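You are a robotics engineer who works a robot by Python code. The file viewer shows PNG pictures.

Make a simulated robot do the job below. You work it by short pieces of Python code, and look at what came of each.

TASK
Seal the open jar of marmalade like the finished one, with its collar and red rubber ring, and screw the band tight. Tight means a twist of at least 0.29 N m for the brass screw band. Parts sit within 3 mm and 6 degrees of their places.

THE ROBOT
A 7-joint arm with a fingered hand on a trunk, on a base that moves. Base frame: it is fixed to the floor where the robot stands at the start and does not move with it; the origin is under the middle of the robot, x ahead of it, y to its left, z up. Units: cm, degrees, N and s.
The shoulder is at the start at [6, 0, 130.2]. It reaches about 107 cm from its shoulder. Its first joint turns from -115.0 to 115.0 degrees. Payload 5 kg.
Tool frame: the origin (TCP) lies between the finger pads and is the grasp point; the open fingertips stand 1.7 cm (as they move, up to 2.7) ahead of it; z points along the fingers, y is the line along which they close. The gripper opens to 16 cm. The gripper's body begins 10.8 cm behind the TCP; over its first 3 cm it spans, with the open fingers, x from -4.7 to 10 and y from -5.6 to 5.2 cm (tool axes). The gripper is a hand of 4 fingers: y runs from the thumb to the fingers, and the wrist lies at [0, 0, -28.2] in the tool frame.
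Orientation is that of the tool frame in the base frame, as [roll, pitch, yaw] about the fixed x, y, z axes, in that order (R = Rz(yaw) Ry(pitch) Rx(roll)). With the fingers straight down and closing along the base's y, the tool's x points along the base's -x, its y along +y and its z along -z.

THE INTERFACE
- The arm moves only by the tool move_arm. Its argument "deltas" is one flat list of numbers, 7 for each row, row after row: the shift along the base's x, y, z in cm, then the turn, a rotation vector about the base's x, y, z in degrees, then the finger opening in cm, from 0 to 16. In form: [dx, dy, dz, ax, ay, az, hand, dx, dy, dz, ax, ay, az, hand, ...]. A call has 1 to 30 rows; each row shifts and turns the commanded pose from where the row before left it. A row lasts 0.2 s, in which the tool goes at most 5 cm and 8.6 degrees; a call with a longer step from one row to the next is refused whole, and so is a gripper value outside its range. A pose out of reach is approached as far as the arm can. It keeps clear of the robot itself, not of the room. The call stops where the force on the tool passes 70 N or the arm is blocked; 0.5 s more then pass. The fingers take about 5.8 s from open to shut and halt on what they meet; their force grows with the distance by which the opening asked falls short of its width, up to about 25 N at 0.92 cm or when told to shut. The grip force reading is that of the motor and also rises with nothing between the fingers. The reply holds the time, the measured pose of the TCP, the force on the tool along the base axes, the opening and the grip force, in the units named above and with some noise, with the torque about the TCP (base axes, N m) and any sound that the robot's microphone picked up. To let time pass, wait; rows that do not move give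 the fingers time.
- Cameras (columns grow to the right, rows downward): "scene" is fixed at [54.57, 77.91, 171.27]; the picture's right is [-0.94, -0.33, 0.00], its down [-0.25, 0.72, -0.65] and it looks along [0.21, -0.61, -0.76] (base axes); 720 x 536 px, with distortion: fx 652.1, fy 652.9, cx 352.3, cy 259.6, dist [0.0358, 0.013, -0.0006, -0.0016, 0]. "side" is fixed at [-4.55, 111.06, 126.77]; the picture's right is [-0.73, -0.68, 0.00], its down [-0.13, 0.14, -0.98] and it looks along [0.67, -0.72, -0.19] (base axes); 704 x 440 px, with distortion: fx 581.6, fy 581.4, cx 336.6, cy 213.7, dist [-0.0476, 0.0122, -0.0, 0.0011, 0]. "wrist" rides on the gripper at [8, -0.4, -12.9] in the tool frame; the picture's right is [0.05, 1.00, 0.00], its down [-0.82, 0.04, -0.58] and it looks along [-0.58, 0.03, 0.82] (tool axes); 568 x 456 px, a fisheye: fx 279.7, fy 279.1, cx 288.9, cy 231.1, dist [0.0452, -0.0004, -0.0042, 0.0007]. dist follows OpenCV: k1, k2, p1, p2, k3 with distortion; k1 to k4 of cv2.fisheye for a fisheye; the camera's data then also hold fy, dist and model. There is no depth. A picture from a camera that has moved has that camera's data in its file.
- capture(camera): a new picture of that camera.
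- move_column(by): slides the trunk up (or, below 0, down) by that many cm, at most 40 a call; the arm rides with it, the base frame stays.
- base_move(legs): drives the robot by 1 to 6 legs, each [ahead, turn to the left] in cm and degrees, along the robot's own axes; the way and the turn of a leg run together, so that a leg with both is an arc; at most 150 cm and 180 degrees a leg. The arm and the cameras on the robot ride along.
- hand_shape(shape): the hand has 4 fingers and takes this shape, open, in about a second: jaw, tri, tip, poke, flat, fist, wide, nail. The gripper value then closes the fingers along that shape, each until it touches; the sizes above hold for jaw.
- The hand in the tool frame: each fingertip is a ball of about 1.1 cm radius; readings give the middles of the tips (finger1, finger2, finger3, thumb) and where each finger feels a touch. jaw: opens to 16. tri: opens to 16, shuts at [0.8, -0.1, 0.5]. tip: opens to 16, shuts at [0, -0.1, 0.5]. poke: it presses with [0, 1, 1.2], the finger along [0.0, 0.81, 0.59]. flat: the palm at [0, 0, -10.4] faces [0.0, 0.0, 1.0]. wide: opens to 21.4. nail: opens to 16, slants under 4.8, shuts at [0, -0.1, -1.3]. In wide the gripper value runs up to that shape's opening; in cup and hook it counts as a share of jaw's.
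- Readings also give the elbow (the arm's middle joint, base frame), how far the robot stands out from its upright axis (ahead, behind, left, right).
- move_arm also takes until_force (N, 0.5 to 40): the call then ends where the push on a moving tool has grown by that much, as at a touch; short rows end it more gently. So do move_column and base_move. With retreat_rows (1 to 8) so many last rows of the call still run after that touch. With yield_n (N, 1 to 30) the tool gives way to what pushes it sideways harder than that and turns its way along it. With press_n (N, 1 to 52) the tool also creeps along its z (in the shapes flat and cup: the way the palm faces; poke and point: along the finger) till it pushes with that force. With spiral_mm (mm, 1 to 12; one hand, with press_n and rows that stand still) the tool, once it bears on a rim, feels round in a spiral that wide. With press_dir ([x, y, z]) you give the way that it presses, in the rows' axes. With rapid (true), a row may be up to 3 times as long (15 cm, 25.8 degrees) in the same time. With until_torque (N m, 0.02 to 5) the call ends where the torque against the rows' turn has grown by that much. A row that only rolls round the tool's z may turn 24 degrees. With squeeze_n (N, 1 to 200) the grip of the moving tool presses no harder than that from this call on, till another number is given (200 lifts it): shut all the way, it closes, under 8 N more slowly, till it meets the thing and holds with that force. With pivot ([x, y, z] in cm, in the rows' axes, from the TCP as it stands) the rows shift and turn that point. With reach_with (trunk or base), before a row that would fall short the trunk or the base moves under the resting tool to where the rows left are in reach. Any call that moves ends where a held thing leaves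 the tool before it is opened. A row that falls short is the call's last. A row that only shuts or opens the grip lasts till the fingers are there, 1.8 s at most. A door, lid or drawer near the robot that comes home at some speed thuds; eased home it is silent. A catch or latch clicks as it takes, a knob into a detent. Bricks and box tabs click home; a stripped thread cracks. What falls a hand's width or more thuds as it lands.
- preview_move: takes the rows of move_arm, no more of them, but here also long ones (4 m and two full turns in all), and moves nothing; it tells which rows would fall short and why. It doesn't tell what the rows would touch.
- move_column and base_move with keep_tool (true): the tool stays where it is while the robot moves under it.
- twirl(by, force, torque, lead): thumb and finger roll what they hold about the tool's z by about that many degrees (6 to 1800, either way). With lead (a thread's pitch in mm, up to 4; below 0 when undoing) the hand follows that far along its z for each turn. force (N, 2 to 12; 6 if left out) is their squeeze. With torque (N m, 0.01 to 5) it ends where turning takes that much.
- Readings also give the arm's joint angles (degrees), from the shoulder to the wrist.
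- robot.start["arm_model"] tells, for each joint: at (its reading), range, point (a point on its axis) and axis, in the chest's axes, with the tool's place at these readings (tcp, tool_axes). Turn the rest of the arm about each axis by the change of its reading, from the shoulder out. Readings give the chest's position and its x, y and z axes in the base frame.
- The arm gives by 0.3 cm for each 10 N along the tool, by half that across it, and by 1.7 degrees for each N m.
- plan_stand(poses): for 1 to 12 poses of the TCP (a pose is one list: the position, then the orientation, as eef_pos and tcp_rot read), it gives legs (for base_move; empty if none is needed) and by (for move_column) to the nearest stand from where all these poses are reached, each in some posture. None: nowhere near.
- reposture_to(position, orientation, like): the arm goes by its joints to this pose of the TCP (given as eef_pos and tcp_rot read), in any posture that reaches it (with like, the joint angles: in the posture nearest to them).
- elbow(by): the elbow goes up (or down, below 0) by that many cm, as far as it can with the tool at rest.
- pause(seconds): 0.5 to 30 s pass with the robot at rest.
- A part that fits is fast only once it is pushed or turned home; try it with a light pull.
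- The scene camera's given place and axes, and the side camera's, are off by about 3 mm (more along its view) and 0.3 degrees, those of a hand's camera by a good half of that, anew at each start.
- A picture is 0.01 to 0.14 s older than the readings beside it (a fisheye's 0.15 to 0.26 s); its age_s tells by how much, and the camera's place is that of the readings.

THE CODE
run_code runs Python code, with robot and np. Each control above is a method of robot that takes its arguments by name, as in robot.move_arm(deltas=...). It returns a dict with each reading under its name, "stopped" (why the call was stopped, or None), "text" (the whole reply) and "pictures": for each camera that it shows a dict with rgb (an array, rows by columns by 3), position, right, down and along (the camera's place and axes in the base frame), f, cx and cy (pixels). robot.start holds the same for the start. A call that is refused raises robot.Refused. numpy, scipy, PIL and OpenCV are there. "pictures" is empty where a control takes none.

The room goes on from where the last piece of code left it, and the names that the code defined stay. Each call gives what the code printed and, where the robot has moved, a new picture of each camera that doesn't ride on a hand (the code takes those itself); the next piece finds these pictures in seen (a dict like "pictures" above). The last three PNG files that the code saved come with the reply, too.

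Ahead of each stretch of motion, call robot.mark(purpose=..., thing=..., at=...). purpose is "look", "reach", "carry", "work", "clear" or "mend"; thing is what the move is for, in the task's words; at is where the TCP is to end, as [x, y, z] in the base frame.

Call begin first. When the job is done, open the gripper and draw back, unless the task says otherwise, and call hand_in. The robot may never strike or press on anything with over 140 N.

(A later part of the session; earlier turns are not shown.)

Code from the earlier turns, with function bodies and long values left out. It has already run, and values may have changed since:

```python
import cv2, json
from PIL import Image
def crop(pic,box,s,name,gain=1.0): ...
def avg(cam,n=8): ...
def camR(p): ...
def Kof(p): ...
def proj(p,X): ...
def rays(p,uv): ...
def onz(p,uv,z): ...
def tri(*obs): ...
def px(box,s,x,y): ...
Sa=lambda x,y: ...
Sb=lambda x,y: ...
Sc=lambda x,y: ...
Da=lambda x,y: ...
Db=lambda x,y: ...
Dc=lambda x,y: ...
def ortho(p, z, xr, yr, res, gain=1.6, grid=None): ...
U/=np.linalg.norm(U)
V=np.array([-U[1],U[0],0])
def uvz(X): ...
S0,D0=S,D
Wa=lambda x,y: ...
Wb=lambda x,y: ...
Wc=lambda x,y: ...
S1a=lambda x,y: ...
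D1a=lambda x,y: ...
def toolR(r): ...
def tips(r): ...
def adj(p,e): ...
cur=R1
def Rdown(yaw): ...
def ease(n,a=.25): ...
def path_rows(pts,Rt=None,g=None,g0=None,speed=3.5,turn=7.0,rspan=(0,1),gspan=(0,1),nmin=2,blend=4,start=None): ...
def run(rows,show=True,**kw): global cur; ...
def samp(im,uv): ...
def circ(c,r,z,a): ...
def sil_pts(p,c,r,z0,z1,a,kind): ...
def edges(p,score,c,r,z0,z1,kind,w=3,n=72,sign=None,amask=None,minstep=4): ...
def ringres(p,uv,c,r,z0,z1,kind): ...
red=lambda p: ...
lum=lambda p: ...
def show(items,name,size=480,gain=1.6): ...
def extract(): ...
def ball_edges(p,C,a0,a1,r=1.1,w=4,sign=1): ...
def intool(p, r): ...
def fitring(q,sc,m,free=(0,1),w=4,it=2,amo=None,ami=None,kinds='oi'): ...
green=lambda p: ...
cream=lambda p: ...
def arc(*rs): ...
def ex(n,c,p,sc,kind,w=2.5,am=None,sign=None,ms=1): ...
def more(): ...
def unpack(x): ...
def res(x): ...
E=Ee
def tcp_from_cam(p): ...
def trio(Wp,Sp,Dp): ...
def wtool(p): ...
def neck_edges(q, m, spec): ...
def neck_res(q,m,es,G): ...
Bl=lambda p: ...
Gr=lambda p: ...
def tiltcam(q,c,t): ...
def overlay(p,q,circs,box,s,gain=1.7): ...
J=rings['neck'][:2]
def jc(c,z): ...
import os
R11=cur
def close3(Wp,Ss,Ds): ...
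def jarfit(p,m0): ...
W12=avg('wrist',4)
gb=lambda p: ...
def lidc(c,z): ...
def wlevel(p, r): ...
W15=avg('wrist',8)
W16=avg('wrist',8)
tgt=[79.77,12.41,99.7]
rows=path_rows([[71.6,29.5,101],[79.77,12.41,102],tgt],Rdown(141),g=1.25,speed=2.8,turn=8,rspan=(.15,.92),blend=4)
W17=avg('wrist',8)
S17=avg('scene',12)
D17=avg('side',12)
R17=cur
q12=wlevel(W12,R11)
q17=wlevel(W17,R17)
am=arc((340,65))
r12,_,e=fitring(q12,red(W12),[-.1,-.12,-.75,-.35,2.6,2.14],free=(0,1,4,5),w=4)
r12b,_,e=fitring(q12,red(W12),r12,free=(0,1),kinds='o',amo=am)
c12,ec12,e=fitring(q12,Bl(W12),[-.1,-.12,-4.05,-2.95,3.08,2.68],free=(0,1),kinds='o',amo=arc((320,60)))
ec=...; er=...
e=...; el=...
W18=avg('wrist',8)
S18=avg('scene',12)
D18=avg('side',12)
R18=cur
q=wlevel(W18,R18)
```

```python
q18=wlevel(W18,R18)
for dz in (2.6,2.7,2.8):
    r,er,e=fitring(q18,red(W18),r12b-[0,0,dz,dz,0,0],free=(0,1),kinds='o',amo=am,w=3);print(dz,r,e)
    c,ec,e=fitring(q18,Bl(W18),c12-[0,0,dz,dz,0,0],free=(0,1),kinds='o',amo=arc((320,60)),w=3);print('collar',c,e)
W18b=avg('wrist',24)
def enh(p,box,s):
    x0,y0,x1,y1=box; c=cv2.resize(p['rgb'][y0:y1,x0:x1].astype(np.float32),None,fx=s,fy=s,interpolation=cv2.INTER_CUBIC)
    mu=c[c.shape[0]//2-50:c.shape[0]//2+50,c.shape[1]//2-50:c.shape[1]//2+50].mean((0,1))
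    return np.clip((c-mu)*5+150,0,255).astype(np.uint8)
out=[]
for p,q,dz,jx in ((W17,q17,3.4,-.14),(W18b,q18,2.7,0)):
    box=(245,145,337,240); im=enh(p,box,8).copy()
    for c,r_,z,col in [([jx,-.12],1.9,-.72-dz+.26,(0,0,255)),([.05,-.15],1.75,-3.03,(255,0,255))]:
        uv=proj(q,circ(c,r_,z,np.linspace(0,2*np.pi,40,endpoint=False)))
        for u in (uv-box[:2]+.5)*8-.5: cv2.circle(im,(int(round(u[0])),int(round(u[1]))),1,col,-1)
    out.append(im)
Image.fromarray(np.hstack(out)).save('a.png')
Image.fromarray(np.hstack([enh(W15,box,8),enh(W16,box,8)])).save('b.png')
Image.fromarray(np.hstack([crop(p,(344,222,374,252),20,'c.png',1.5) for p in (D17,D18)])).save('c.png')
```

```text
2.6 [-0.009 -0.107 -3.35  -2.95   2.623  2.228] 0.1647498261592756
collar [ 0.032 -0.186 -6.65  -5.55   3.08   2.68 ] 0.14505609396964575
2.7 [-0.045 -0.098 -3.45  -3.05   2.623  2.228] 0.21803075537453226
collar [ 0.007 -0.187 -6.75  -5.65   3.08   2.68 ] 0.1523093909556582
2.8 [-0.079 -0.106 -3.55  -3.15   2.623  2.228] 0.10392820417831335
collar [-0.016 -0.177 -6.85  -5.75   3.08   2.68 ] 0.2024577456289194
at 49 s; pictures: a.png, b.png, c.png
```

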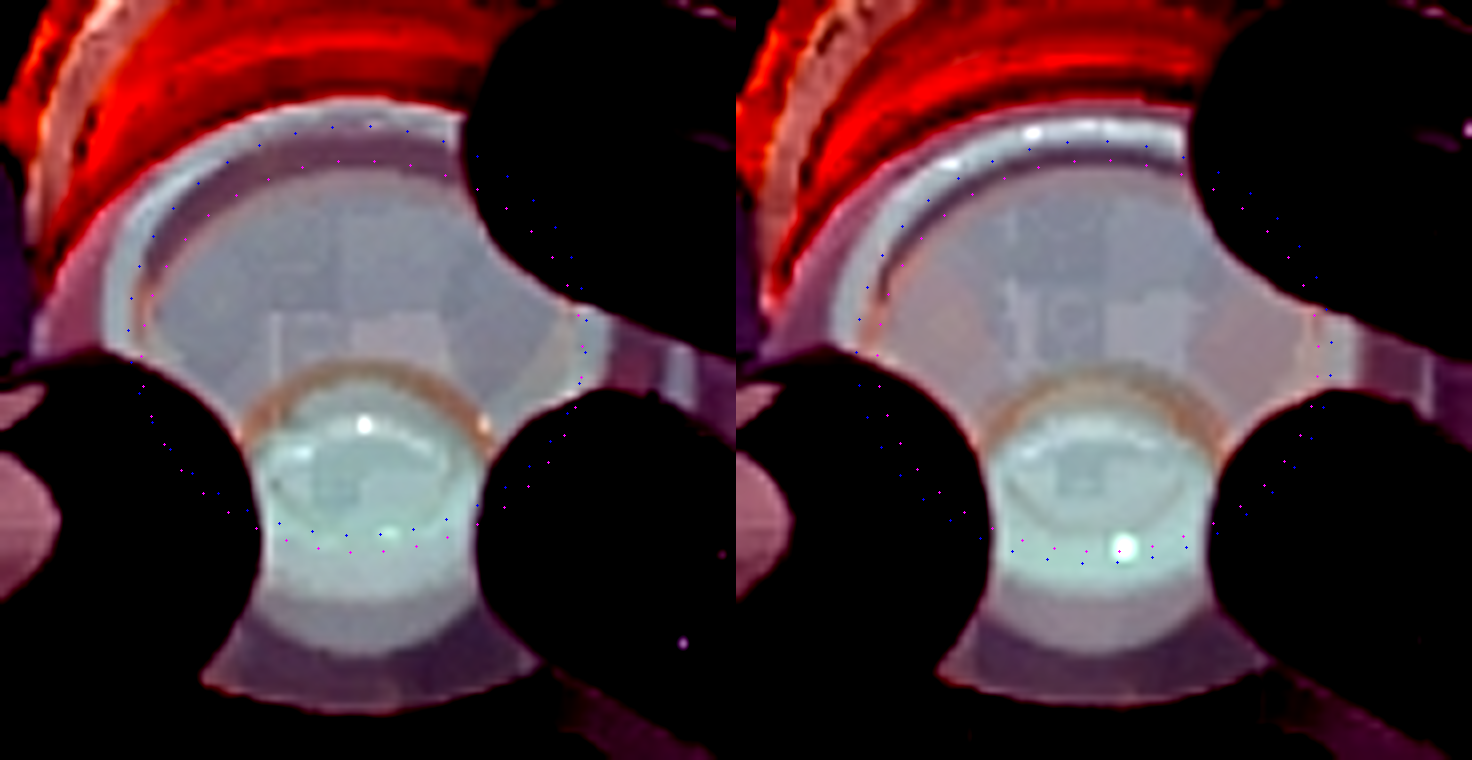

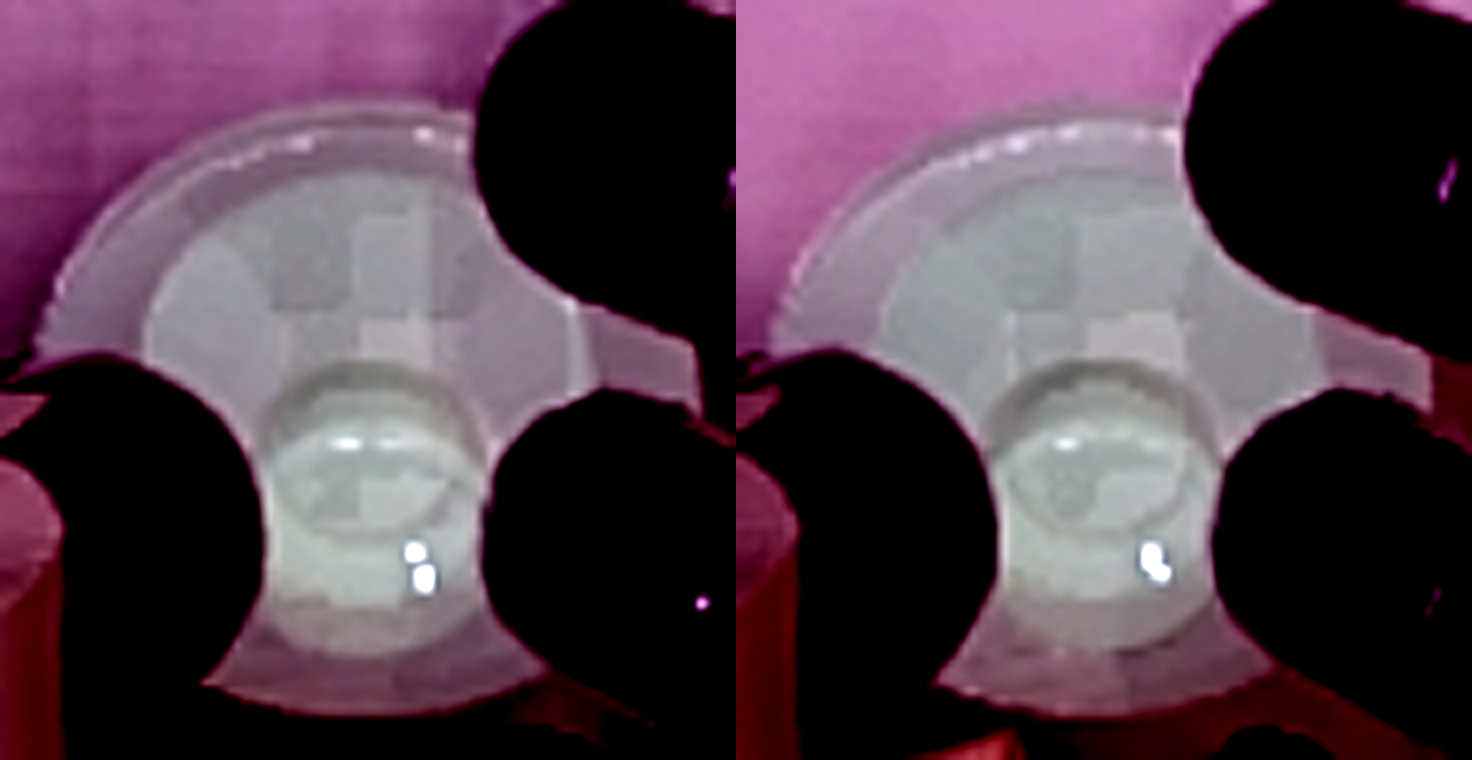

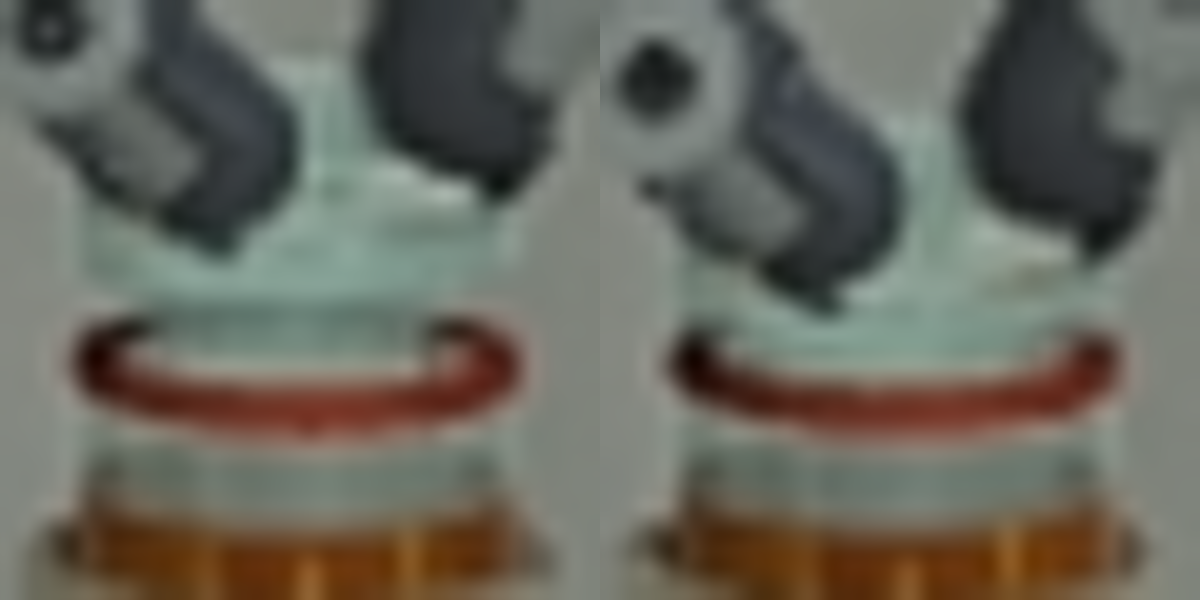

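```python
robot.mark(purpose='work',thing='glass lid',at=[79.88,12.35,98.3])
run([[0,0,0,0,0,0,1.25]]*3,press_n=7,spiral_mm=2)
W19=avg('wrist',8); S19=avg('scene',12); D19=avg('side',12); R19=cur
trio(W19,S19,D19); print(tcp_from_cam(W19))
Image.fromarray(np.hstack([crop(p,(344,222,374,252),20,'c.png',1.5) for p in (D18,D19)])).save('c.png')
```

```text
3 rows; stopped: None
clock: 66.5
eef_pos: [79.7, 12.25, 98.44]
tcp_rot: [-179.9, 0.1, 141.3]
contact_force: [-0.6, 2.2, 1.0]
mean force: [-0.62, 0.33, 3.02]
ft_torque: [0.05, 0.03, -0.03]
finger_gap: 1.43
grip_force: 4.4
shape: jaw
fingertips: [[3.04, 1.68, 0.5], [0.02, 1.91, 0.76], [-3.02, 1.64, 0.6], [-0.01, -1.93, 0.43]]
touch: [-, [-0.03, 0.97, 0.73], -, [-0.01, -0.82, 0.5]]
joint angles: [34.1, 32.1, -7.0, 123.9, 1.4, 28.3, -68.6]
elbow: [60.17, 15.2, 160.74]
joints allow a turn about the tool's z of: [330.0, -150.0]
the tool went since the first touch: [-0.01, -0.09, 0.02]
chest position: [31.6, 10.72, 130.12]
[79.723 12.186 98.423]
at 67 s; pictures: scene, side, a.png, b.png, c.png
```

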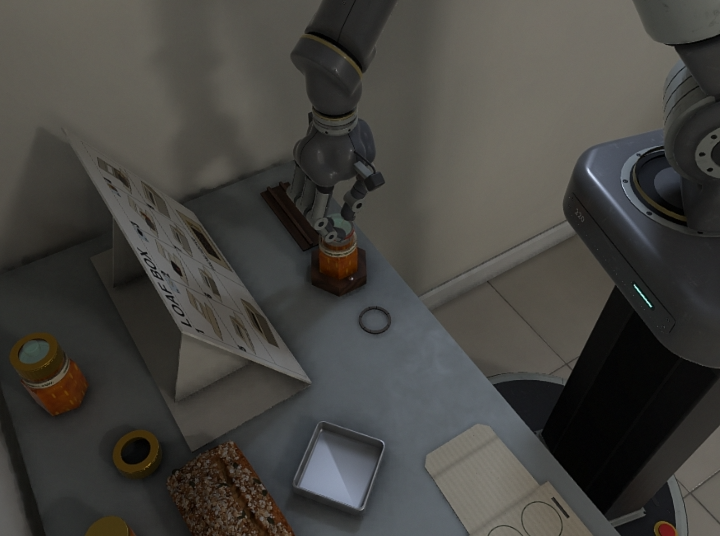

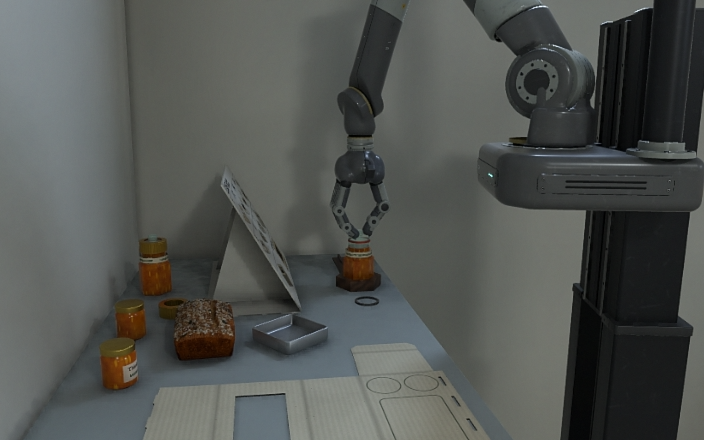

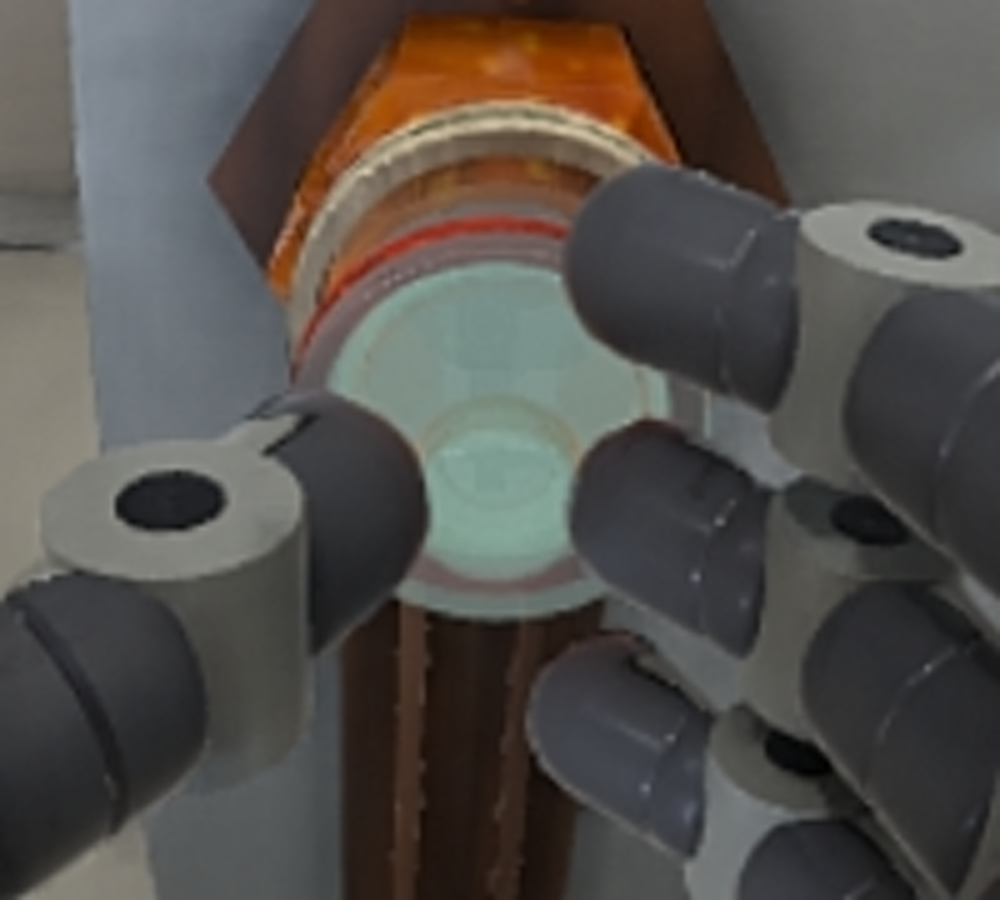

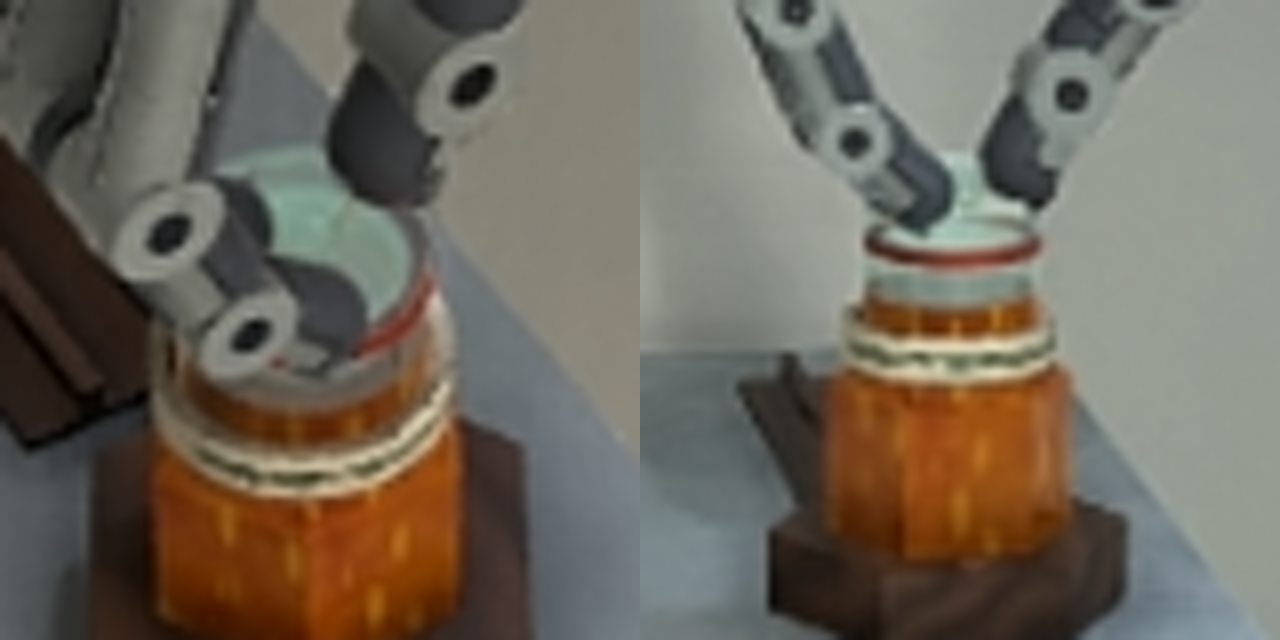

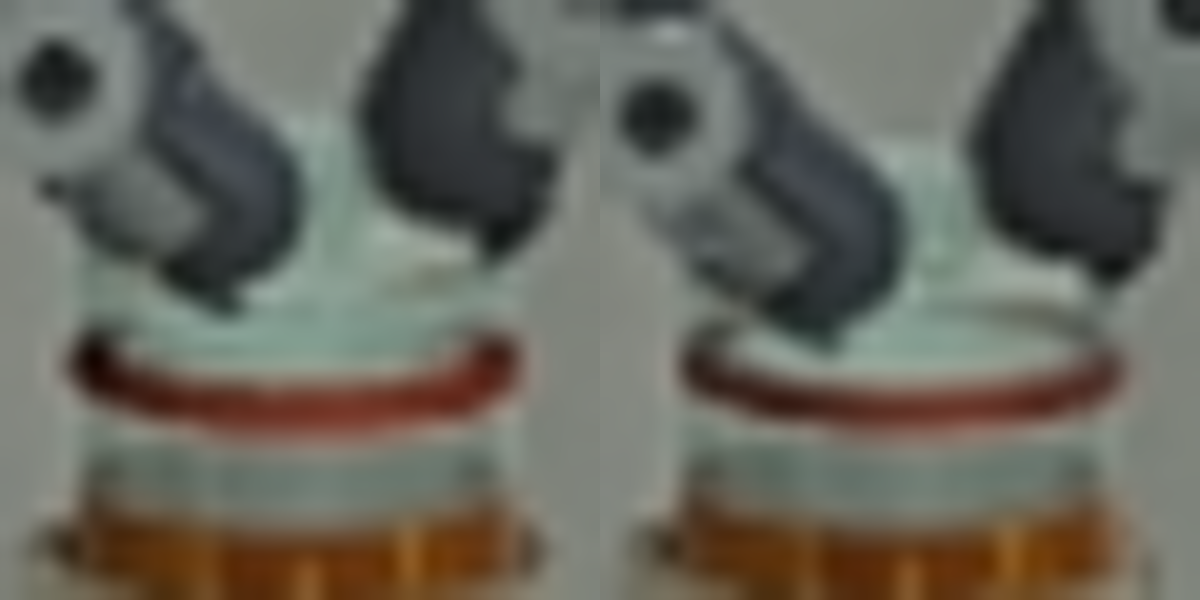

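```python
robot.mark(purpose='clear',thing='glass lid',at=[79.7,12.3,101])
run([[0,0,.05,0,0,0,2.0],[0,0,.05,0,0,0,2.6],[0,0,.15,0,0,0,3.1],[0,0,.8,0,0,0,3.6],[0,0,1.2,0,0,0,4.1],[0,0,.6,0,0,0,4.6]])
W20=avg('wrist',10); S20=avg('scene',16); D20=avg('side',24); R20=cur
trio(W20,S20,D20); print(tcp_from_cam(W20))
Image.fromarray(np.hstack([crop(p,(344,222,374,252),20,'c.png',1.5) for p in (D19,D20)])).save('c.png')
```

```text
6 rows; stopped: None
clock: 68.8
eef_pos: [79.71, 12.25, 101.34]
tcp_rot: [-179.8, 0.1, 141.3]
contact_force: [1.0, -0.5, 1.2]
ft_torque: [0.03, 0.0, 0.01]
finger_gap: 4.41
grip_force: 0.2
shape: jaw
fingertips: [[3.05, 3.31, 0.61], [-0.04, 3.23, 0.72], [-3.05, 3.31, 0.59], [0.03, -3.5, 0.47]]
joint angles: [33.3, 28.3, -7.9, 124.2, -0.7, 32.4, -68.8]
elbow: [58.06, 15.33, 162.43]
joints allow a turn about the tool's z of: [340.0, -150.0]
chest position: [31.6, 10.71, 130.12]
[ 79.774  12.132 101.358]
at 69 s; pictures: scene, side, a.png, b.png, c.png
```

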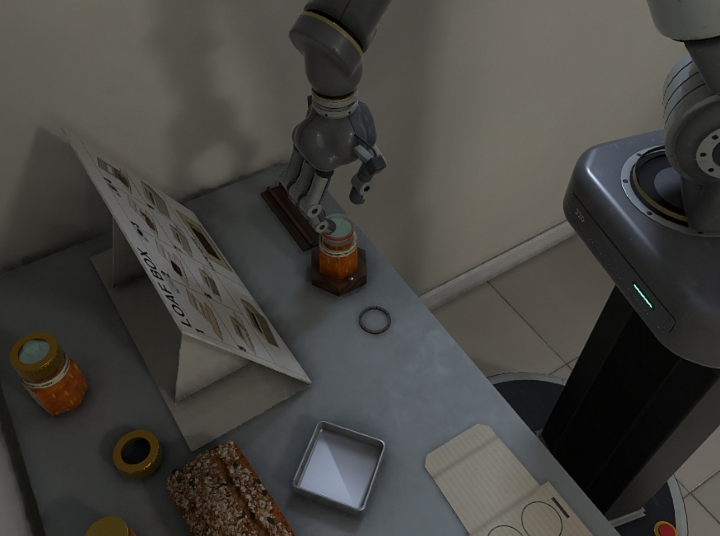

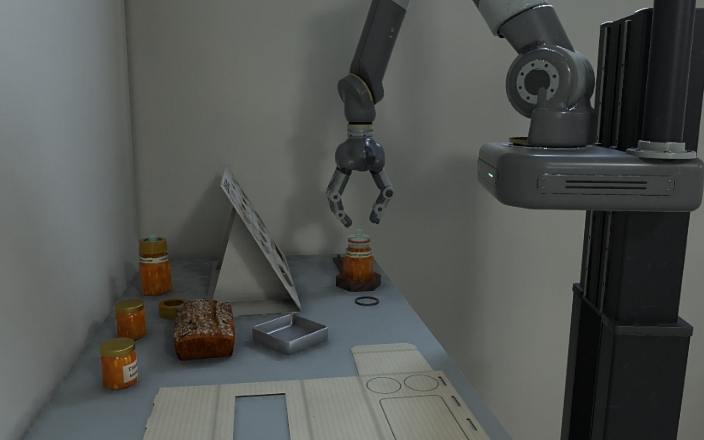

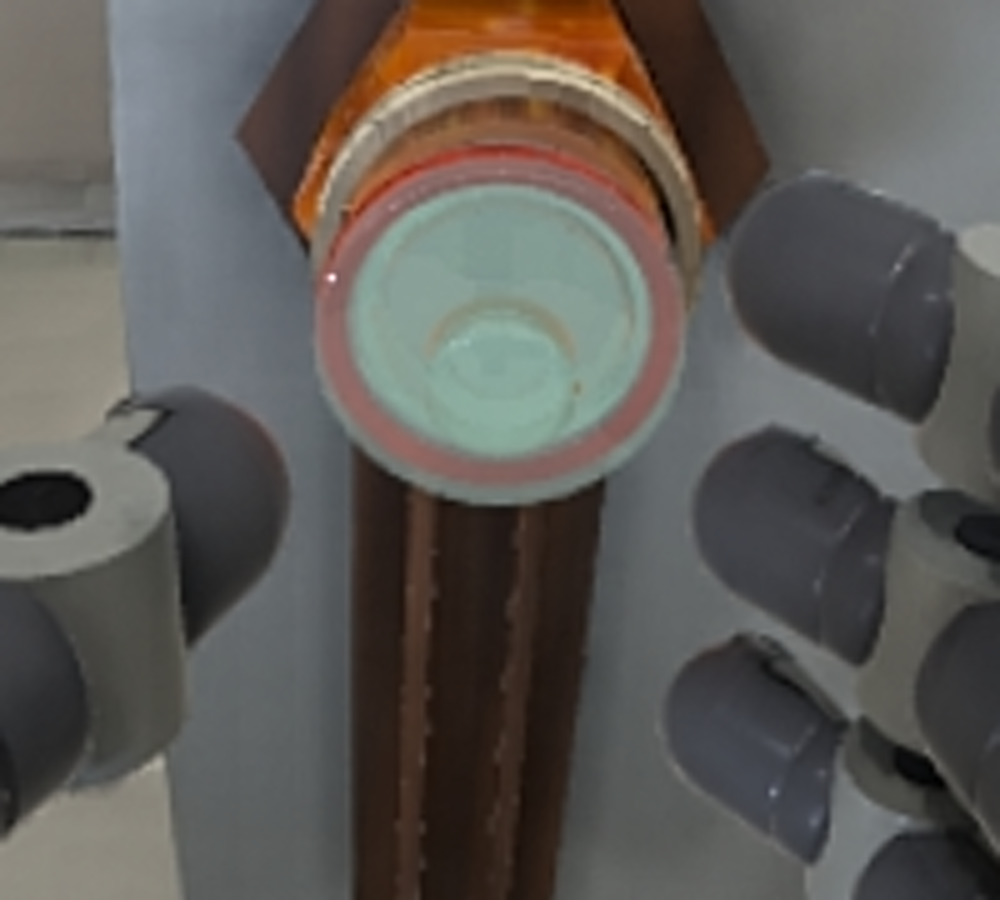

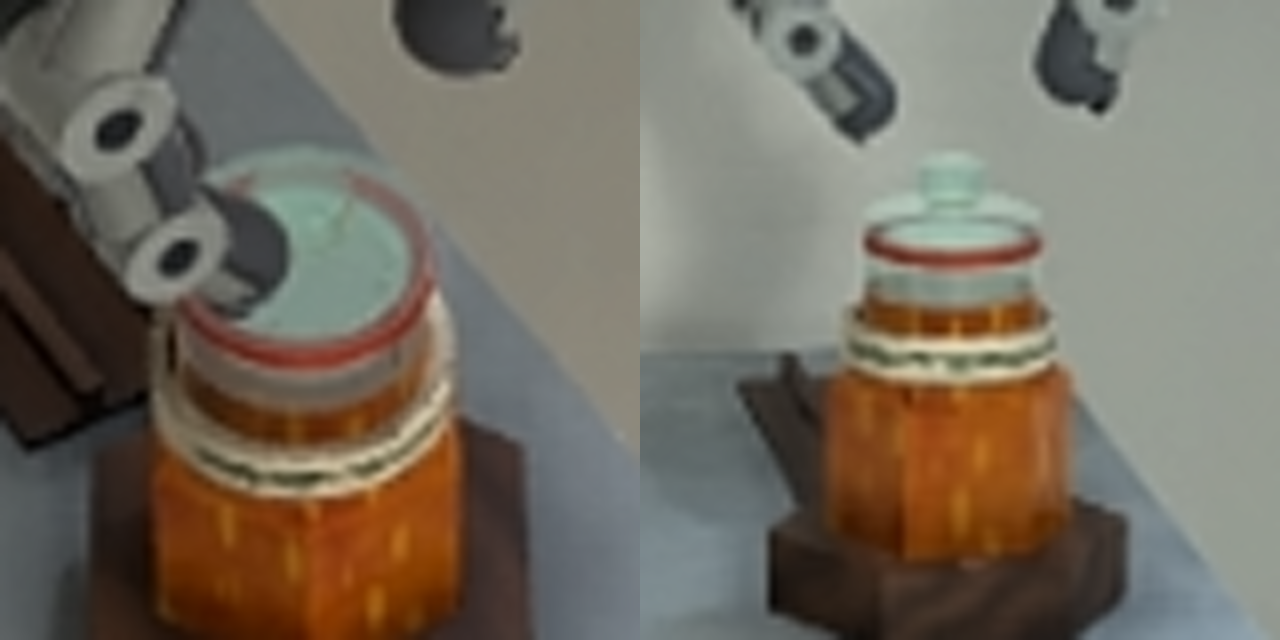

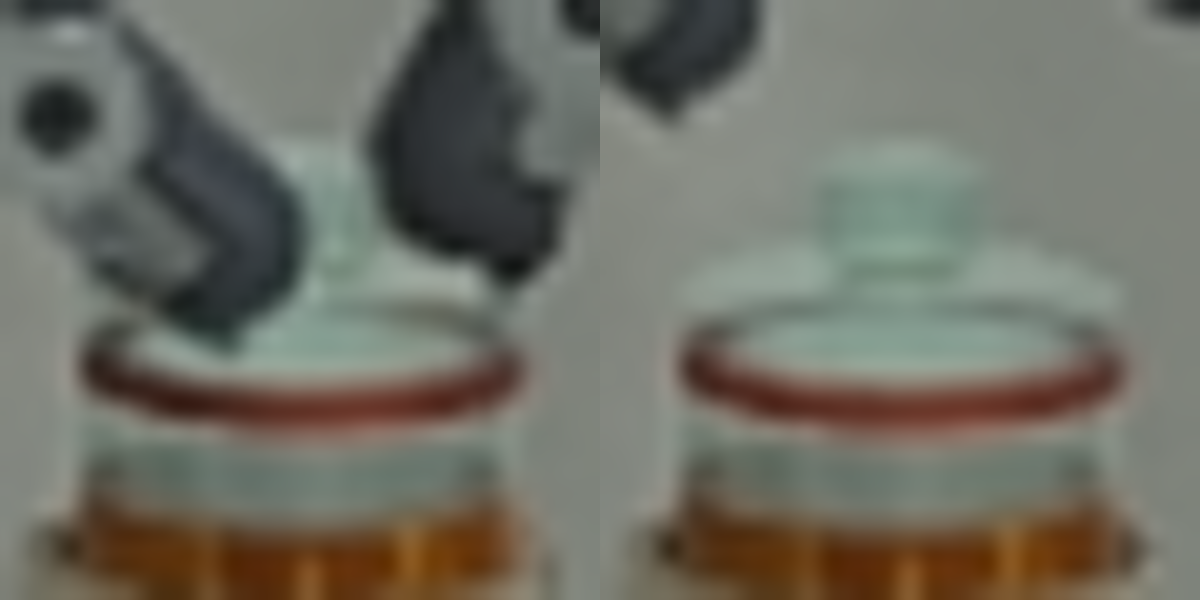

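```python
s_,d_=adj(S20,E['s']),adj(D20,E['d'])
print('my knob',tri((d_,px((344,222),20,300,165)),(adj(W20,E['w']),px((190,110),5,500,400))))
Fk=tri((adj(S0,E['s']),Sb(155,180)),(d_,Da(276,103)))[0];Fb=tri((adj(S0,E['s']),Sb(170,207)),(d_,Da(278,152)))[0];print('finished knob',Fk,'band top',Fb)
def jarc(c): return [(c,.95,98.1,(255,0,0)),(c,2.55,96.55,(0,0,255)),(c,2.6,95.95,(0,255,255)),(c,3.08,93.35,(0,255,0)),(c,3.08,92.25,(0,255,0))]
a=overlay(D20,d_,jarc(J),(339,222,379,272),16); b=overlay(D20,d_,jarc(Fb[:2]+[.2,.2])+[(Fb[:2]+[.2,.2],3.1,97.0,(255,255,0)),(Fb[:2]+[.2,.2],3.1,94.5,(255,255,0))],(133,226,173,276),16); Image.fromarray(np.hstack([a,b])).save('a.png')
yel=lambda p:p['rgb'][...,0]-p['rgb'][...,2]
mb,es,e=fitring(s_,yel(S20),[94.37,52.17,85,87.5,3.1,2.0],free=(0,1,3,4),w=3,kinds='o');print(mb,e,uvz([mb[0],mb[1],0]))
cs=[(mb[:2],mb[4],85,(0,0,255)),(mb[:2],mb[4],mb[3],(0,255,0)),(mb[:2],2.0,mb[3],(255,0,255))]
a=overlay(S20,s_,cs,(107,424,167,484),10,2.2); b=overlay(D20,d_,cs,(152,290,192,330),15,2); Image.fromarray(np.hstack([a,b])).save('b.png'); os.remove('t.png')
def B(u,v,z): return U*u+V*v+[0,0,z]
wp=[B(40,66,103),B(26,78,103),B(27,97,101),B(40.3,100.2,99),B(40.3,100.1,94)]
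rows=path_rows(wp,Rdown(141),g=8.6,speed=4.6,blend=7)
print(len(rows));print(uvz(np.array(cur['eef_pos'])+np.cumsum(rows[:,:3],0)))
print(robot.preview_move(deltas=[float(v) for v in rows.ravel()]+[0,0,-7,0,0,0,8])['text'])
print('back edge',uvz(onz(s_,[(0,392),(43,535)],85)))
```

```text
my knob (array([79.943, 12.214, 98.013]), [array([0.1 , 0.01]), array([0.34, 0.11])])
finished knob [109.958  47.179  98.033] band top [109.868  47.285  96.951]
[94.478 52.134 85.    87.463  2.925  2.   ] 0.0881470122699698 [ 40.489 100.023   0.   ]
19
[[ 53.15   60.198 101.459]
 [ 51.302  61.013 101.675]
 [ 48.619  62.197 101.99 ]
 [ 45.109  63.769 102.395]
 [ 41.277  65.82  102.742]
 [ 37.642  68.216 102.945]
 [ 34.237  70.939 103.   ]
 [ 30.939  73.791 102.998]
 [ 28.168  77.135 102.9  ]
 [ 26.625  81.183 102.625]
 [ 26.395  85.505 102.21 ]
 [ 26.623  89.836 101.754]
 [ 27.566  94.03  101.221]
 [ 30.356  97.234 100.552]
 [ 34.355  98.769  99.881]
 [ 37.991  99.636  98.917]
 [ 40.172 100.131  97.126]
 [ 40.3   100.122  95.113]
 [ 40.3   100.1    94.   ]]
every row is in reach
fingertips at the last pose, as now bent (base frame): [[94.3, 56.7, 86.3], [96.6, 54.8, 86.2], [98.9, 52.9, 86.3], [92.3, 49.6, 86.5]]
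back edge [[ 60.964 113.588  85.   ]
 [ 37.266 113.659  85.   ]]
at 69 s; pictures: scene, side, a.png, b.png
```

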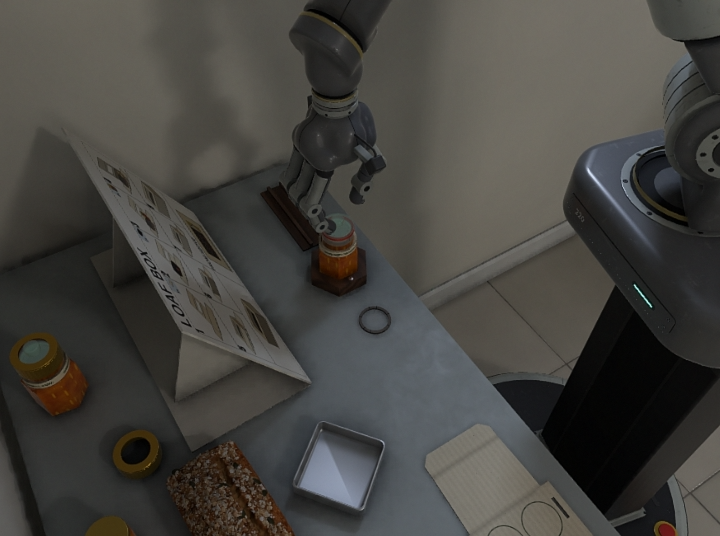

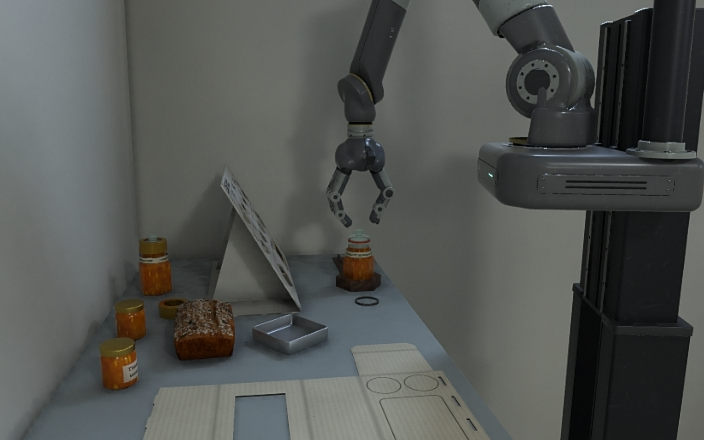

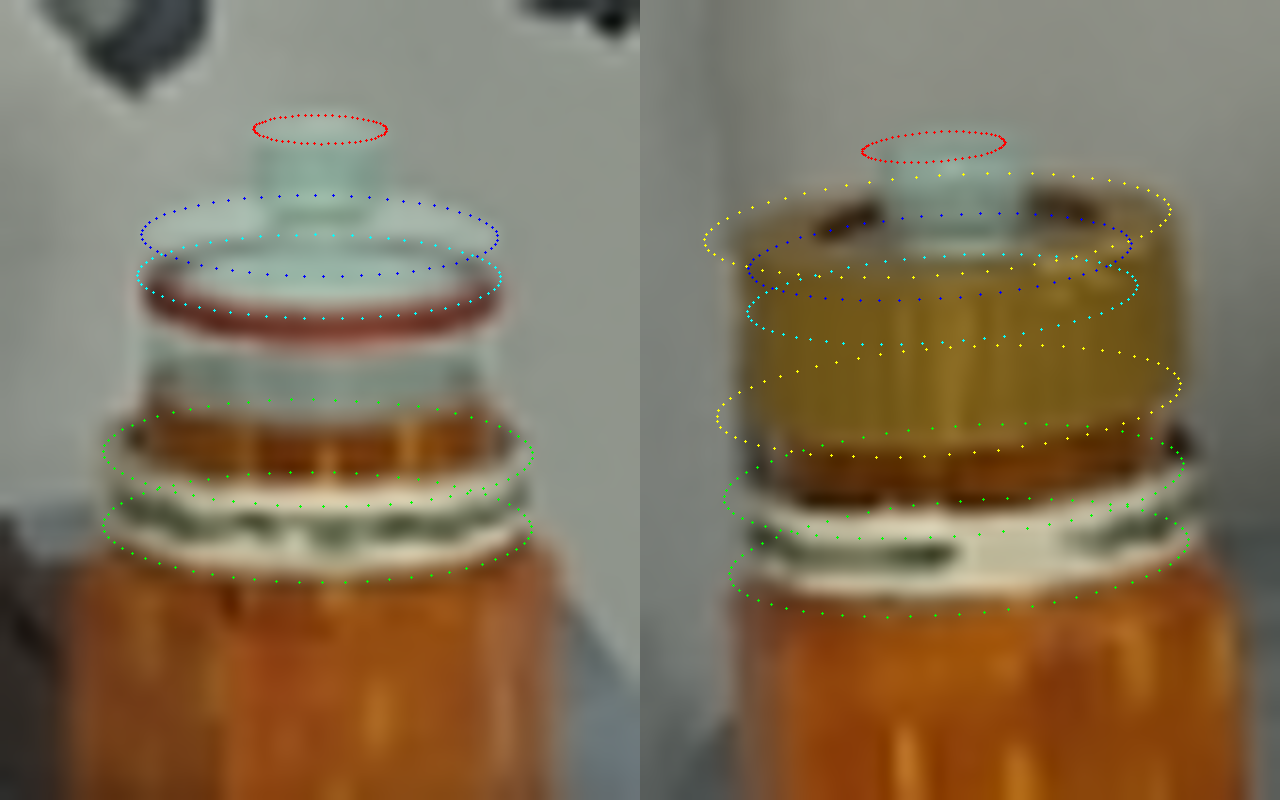

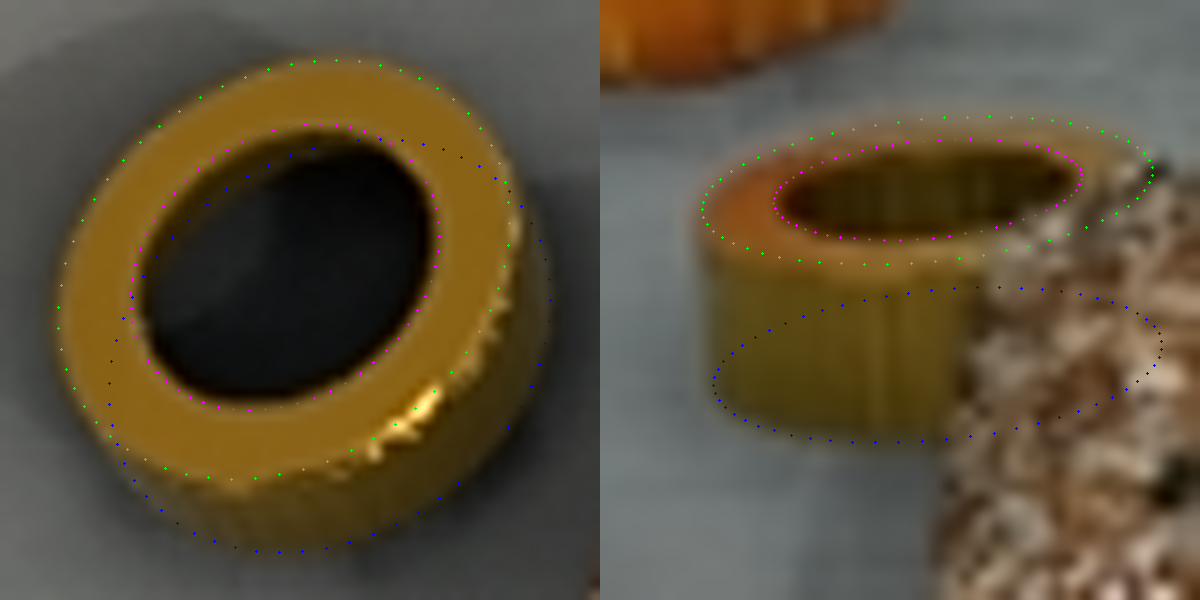

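```python
wp=[B(40,66,103),B(26,78,103),B(27,98,101),B(40.4,100.5,99),B(40.4,100.15,92.5)]
robot.mark(purpose='reach',thing='brass screw band',at=[float(v) for v in wp[-1]])
rows=path_rows(wp,Rdown(141),g=8.2,speed=4.4,blend=7)
run(rows)
W21=avg('wrist',8); S21=avg('scene',8); D21=avg('side',8); R21=cur
crop(W21,(0,0,568,456),2,'a.png',1.5); crop(D21,(110,60,330,340),4,'b.png',1.8); print(tcp_from_cam(W21))
```

```text
20 rows; stopped: None
clock: 73.2
eef_pos: [94.65, 52.35, 92.44]
tcp_rot: [180.0, 0.0, 140.7]
contact_force: [-0.5, 0.8, 0.2]
ft_torque: [0.0, 0.0, 0.03]
finger_gap: 8.15
grip_force: 0.1
shape: jaw
fingertips: [[2.99, 5.05, 0.61], [0.04, 5.11, 0.64], [-2.96, 5.18, 0.7], [-0.01, -5.26, 0.37]]
joint angles: [2.0, 65.5, -4.9, 64.3, -10.0, 59.0, -36.6]
elbow: [66.56, 35.56, 142.56]
joints allow a turn about the tool's z of: [250.0, -150.0]
chest position: [31.6, 10.73, 130.12]
[94.621 52.263 92.311]
at 73 s; pictures: scene, side, a.png, b.png
```

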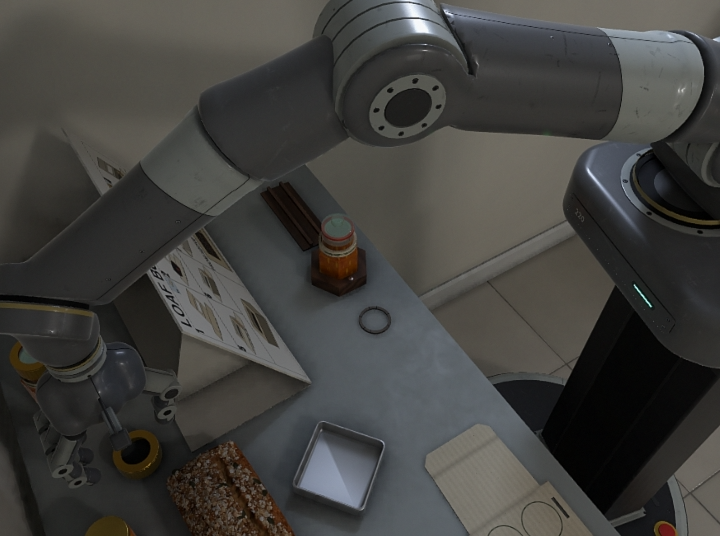

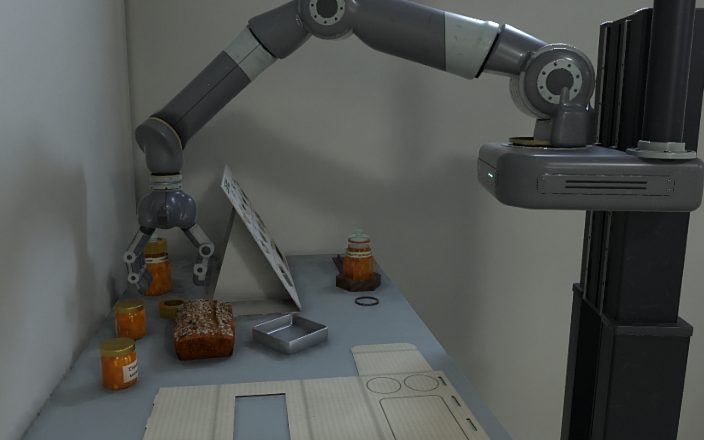

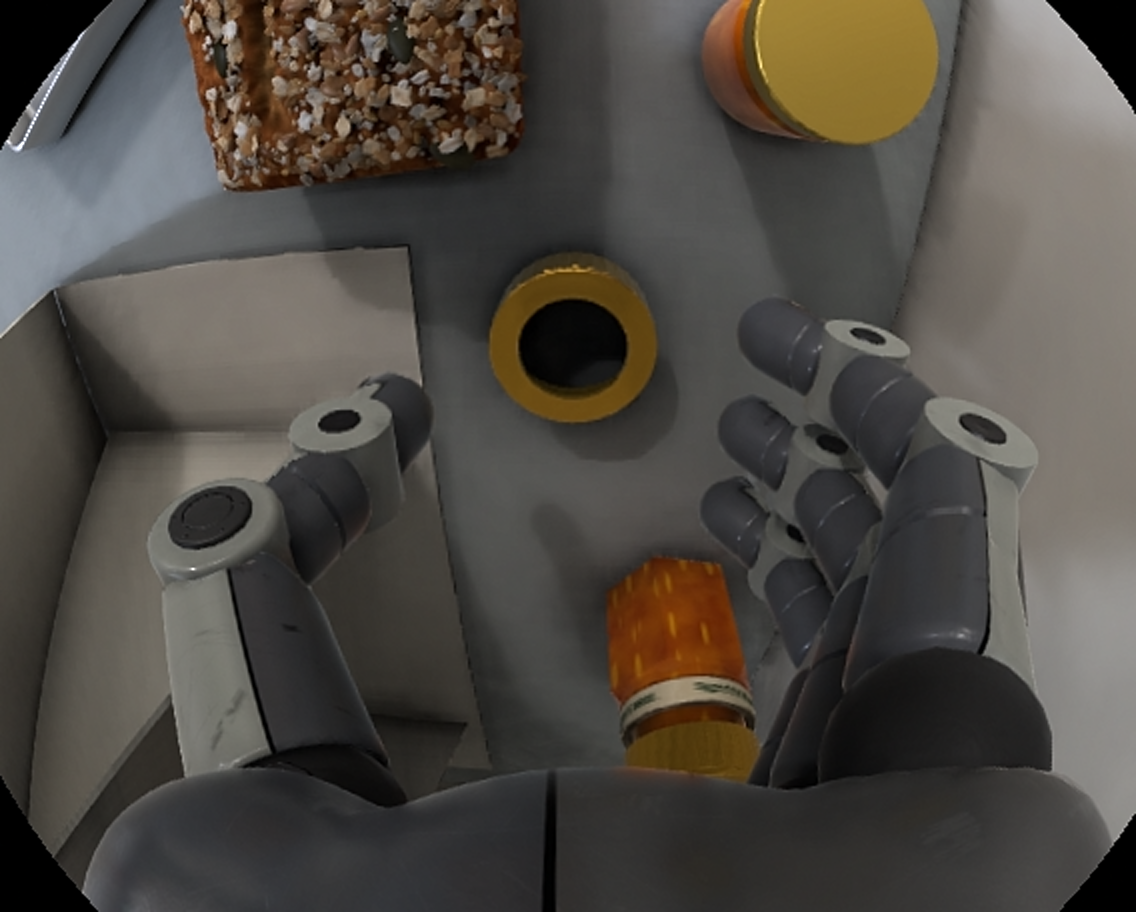

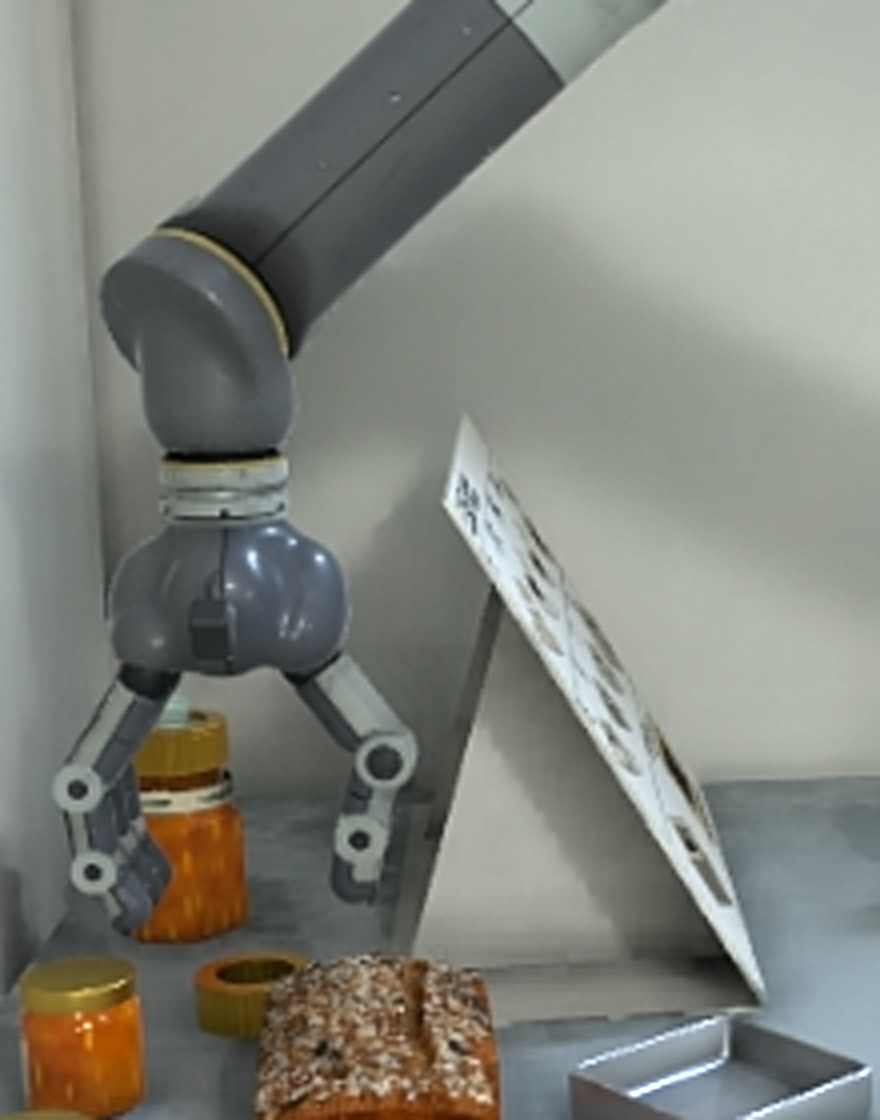

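```python
q=wlevel(W21,R21)
mb,es,e=fitring(q,yel(W21),[0,.2,-7.4,-4.98,3.0,1.9],free=(0,1,3,4),w=4,kinds='o');print(mb,e)
mi,ei,e=fitring(q,yel(W21),[mb[0],mb[1],mb[3]-.001,mb[3],3.0,1.9],free=(0,1,5),w=2,kinds='i');print(mi,e)
show([(W21,es+ei)],'b.png',700)
def axes(r):
    Rm=toolR(r); yaw=np.arctan2(Rm[1,0],Rm[0,0]); tx=np.array([np.cos(yaw),np.sin(yaw),0]); return tx,np.array([tx[1],-tx[0],0])
tx,ty=axes(R21)
assert abs(mb[0])<.6 and abs(mb[1])<.6
tgt=np.array(R21['eef_pos'])+tx*(mb[0]-.03)+ty*(-mb[1]-.12+.08); tgt[2]=R21['eef_pos'][2]-5.3
print(tgt)
robot.mark(purpose='reach',thing='brass screw band',at=[float(v) for v in tgt])
rows=path_rows([tgt],Rdown(141),g=7.3,speed=1.6)
rows=np.vstack([rows,[0,0,0,0,0,0,6.8],[0,0,0,0,0,0,0],[0,0,0,0,0,0,0]])
run(rows,squeeze_n=16)
W22=avg('wrist',8); R22=cur
crop(W22,(190,110,390,290),5,'a.png',1.9); print(tcp_from_cam(W22))
```

```text
[ 0.221  0.099 -7.4   -4.966  2.887  1.9  ] 0.11667144090544199
[ 0.23   0.103 -4.967 -4.966  3.     1.879] 0.09857532379464687
[94.414 52.364 87.14 ]
8 rows; stopped: None
clock: 77.2
eef_pos: [94.42, 52.3, 87.05]
tcp_rot: [180.0, 0.1, 140.7]
contact_force: [-0.2, 0.0, 0.9]
mean force: [0.09, -0.02, 0.21]
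ft_torque: [0.02, -0.02, 0.05]
finger_gap: 4.51
grip_force: 15.8
shape: jaw
fingertips: [[2.95, 2.17, 0.58], [-0.01, 3.76, 0.66], [-3.03, 2.33, 0.6], [-0.03, -3.89, 0.38]]
touch: [[2.29, 1.72, 0.61], [-0.05, 3.03, 0.59], [-2.28, 1.76, 0.58], [-0.15, -2.82, 0.42]]
joint angles: [1.5, 71.0, -5.7, 61.9, -7.3, 55.3, -36.1]
elbow: [67.21, 36.5, 139.04]
joints allow a turn about the tool's z of: [240.0, -150.0]
chest position: [31.6, 10.73, 130.16]
[94.44  52.225 87.117]
at 77 s; pictures: scene, side, b.png, a.png
```

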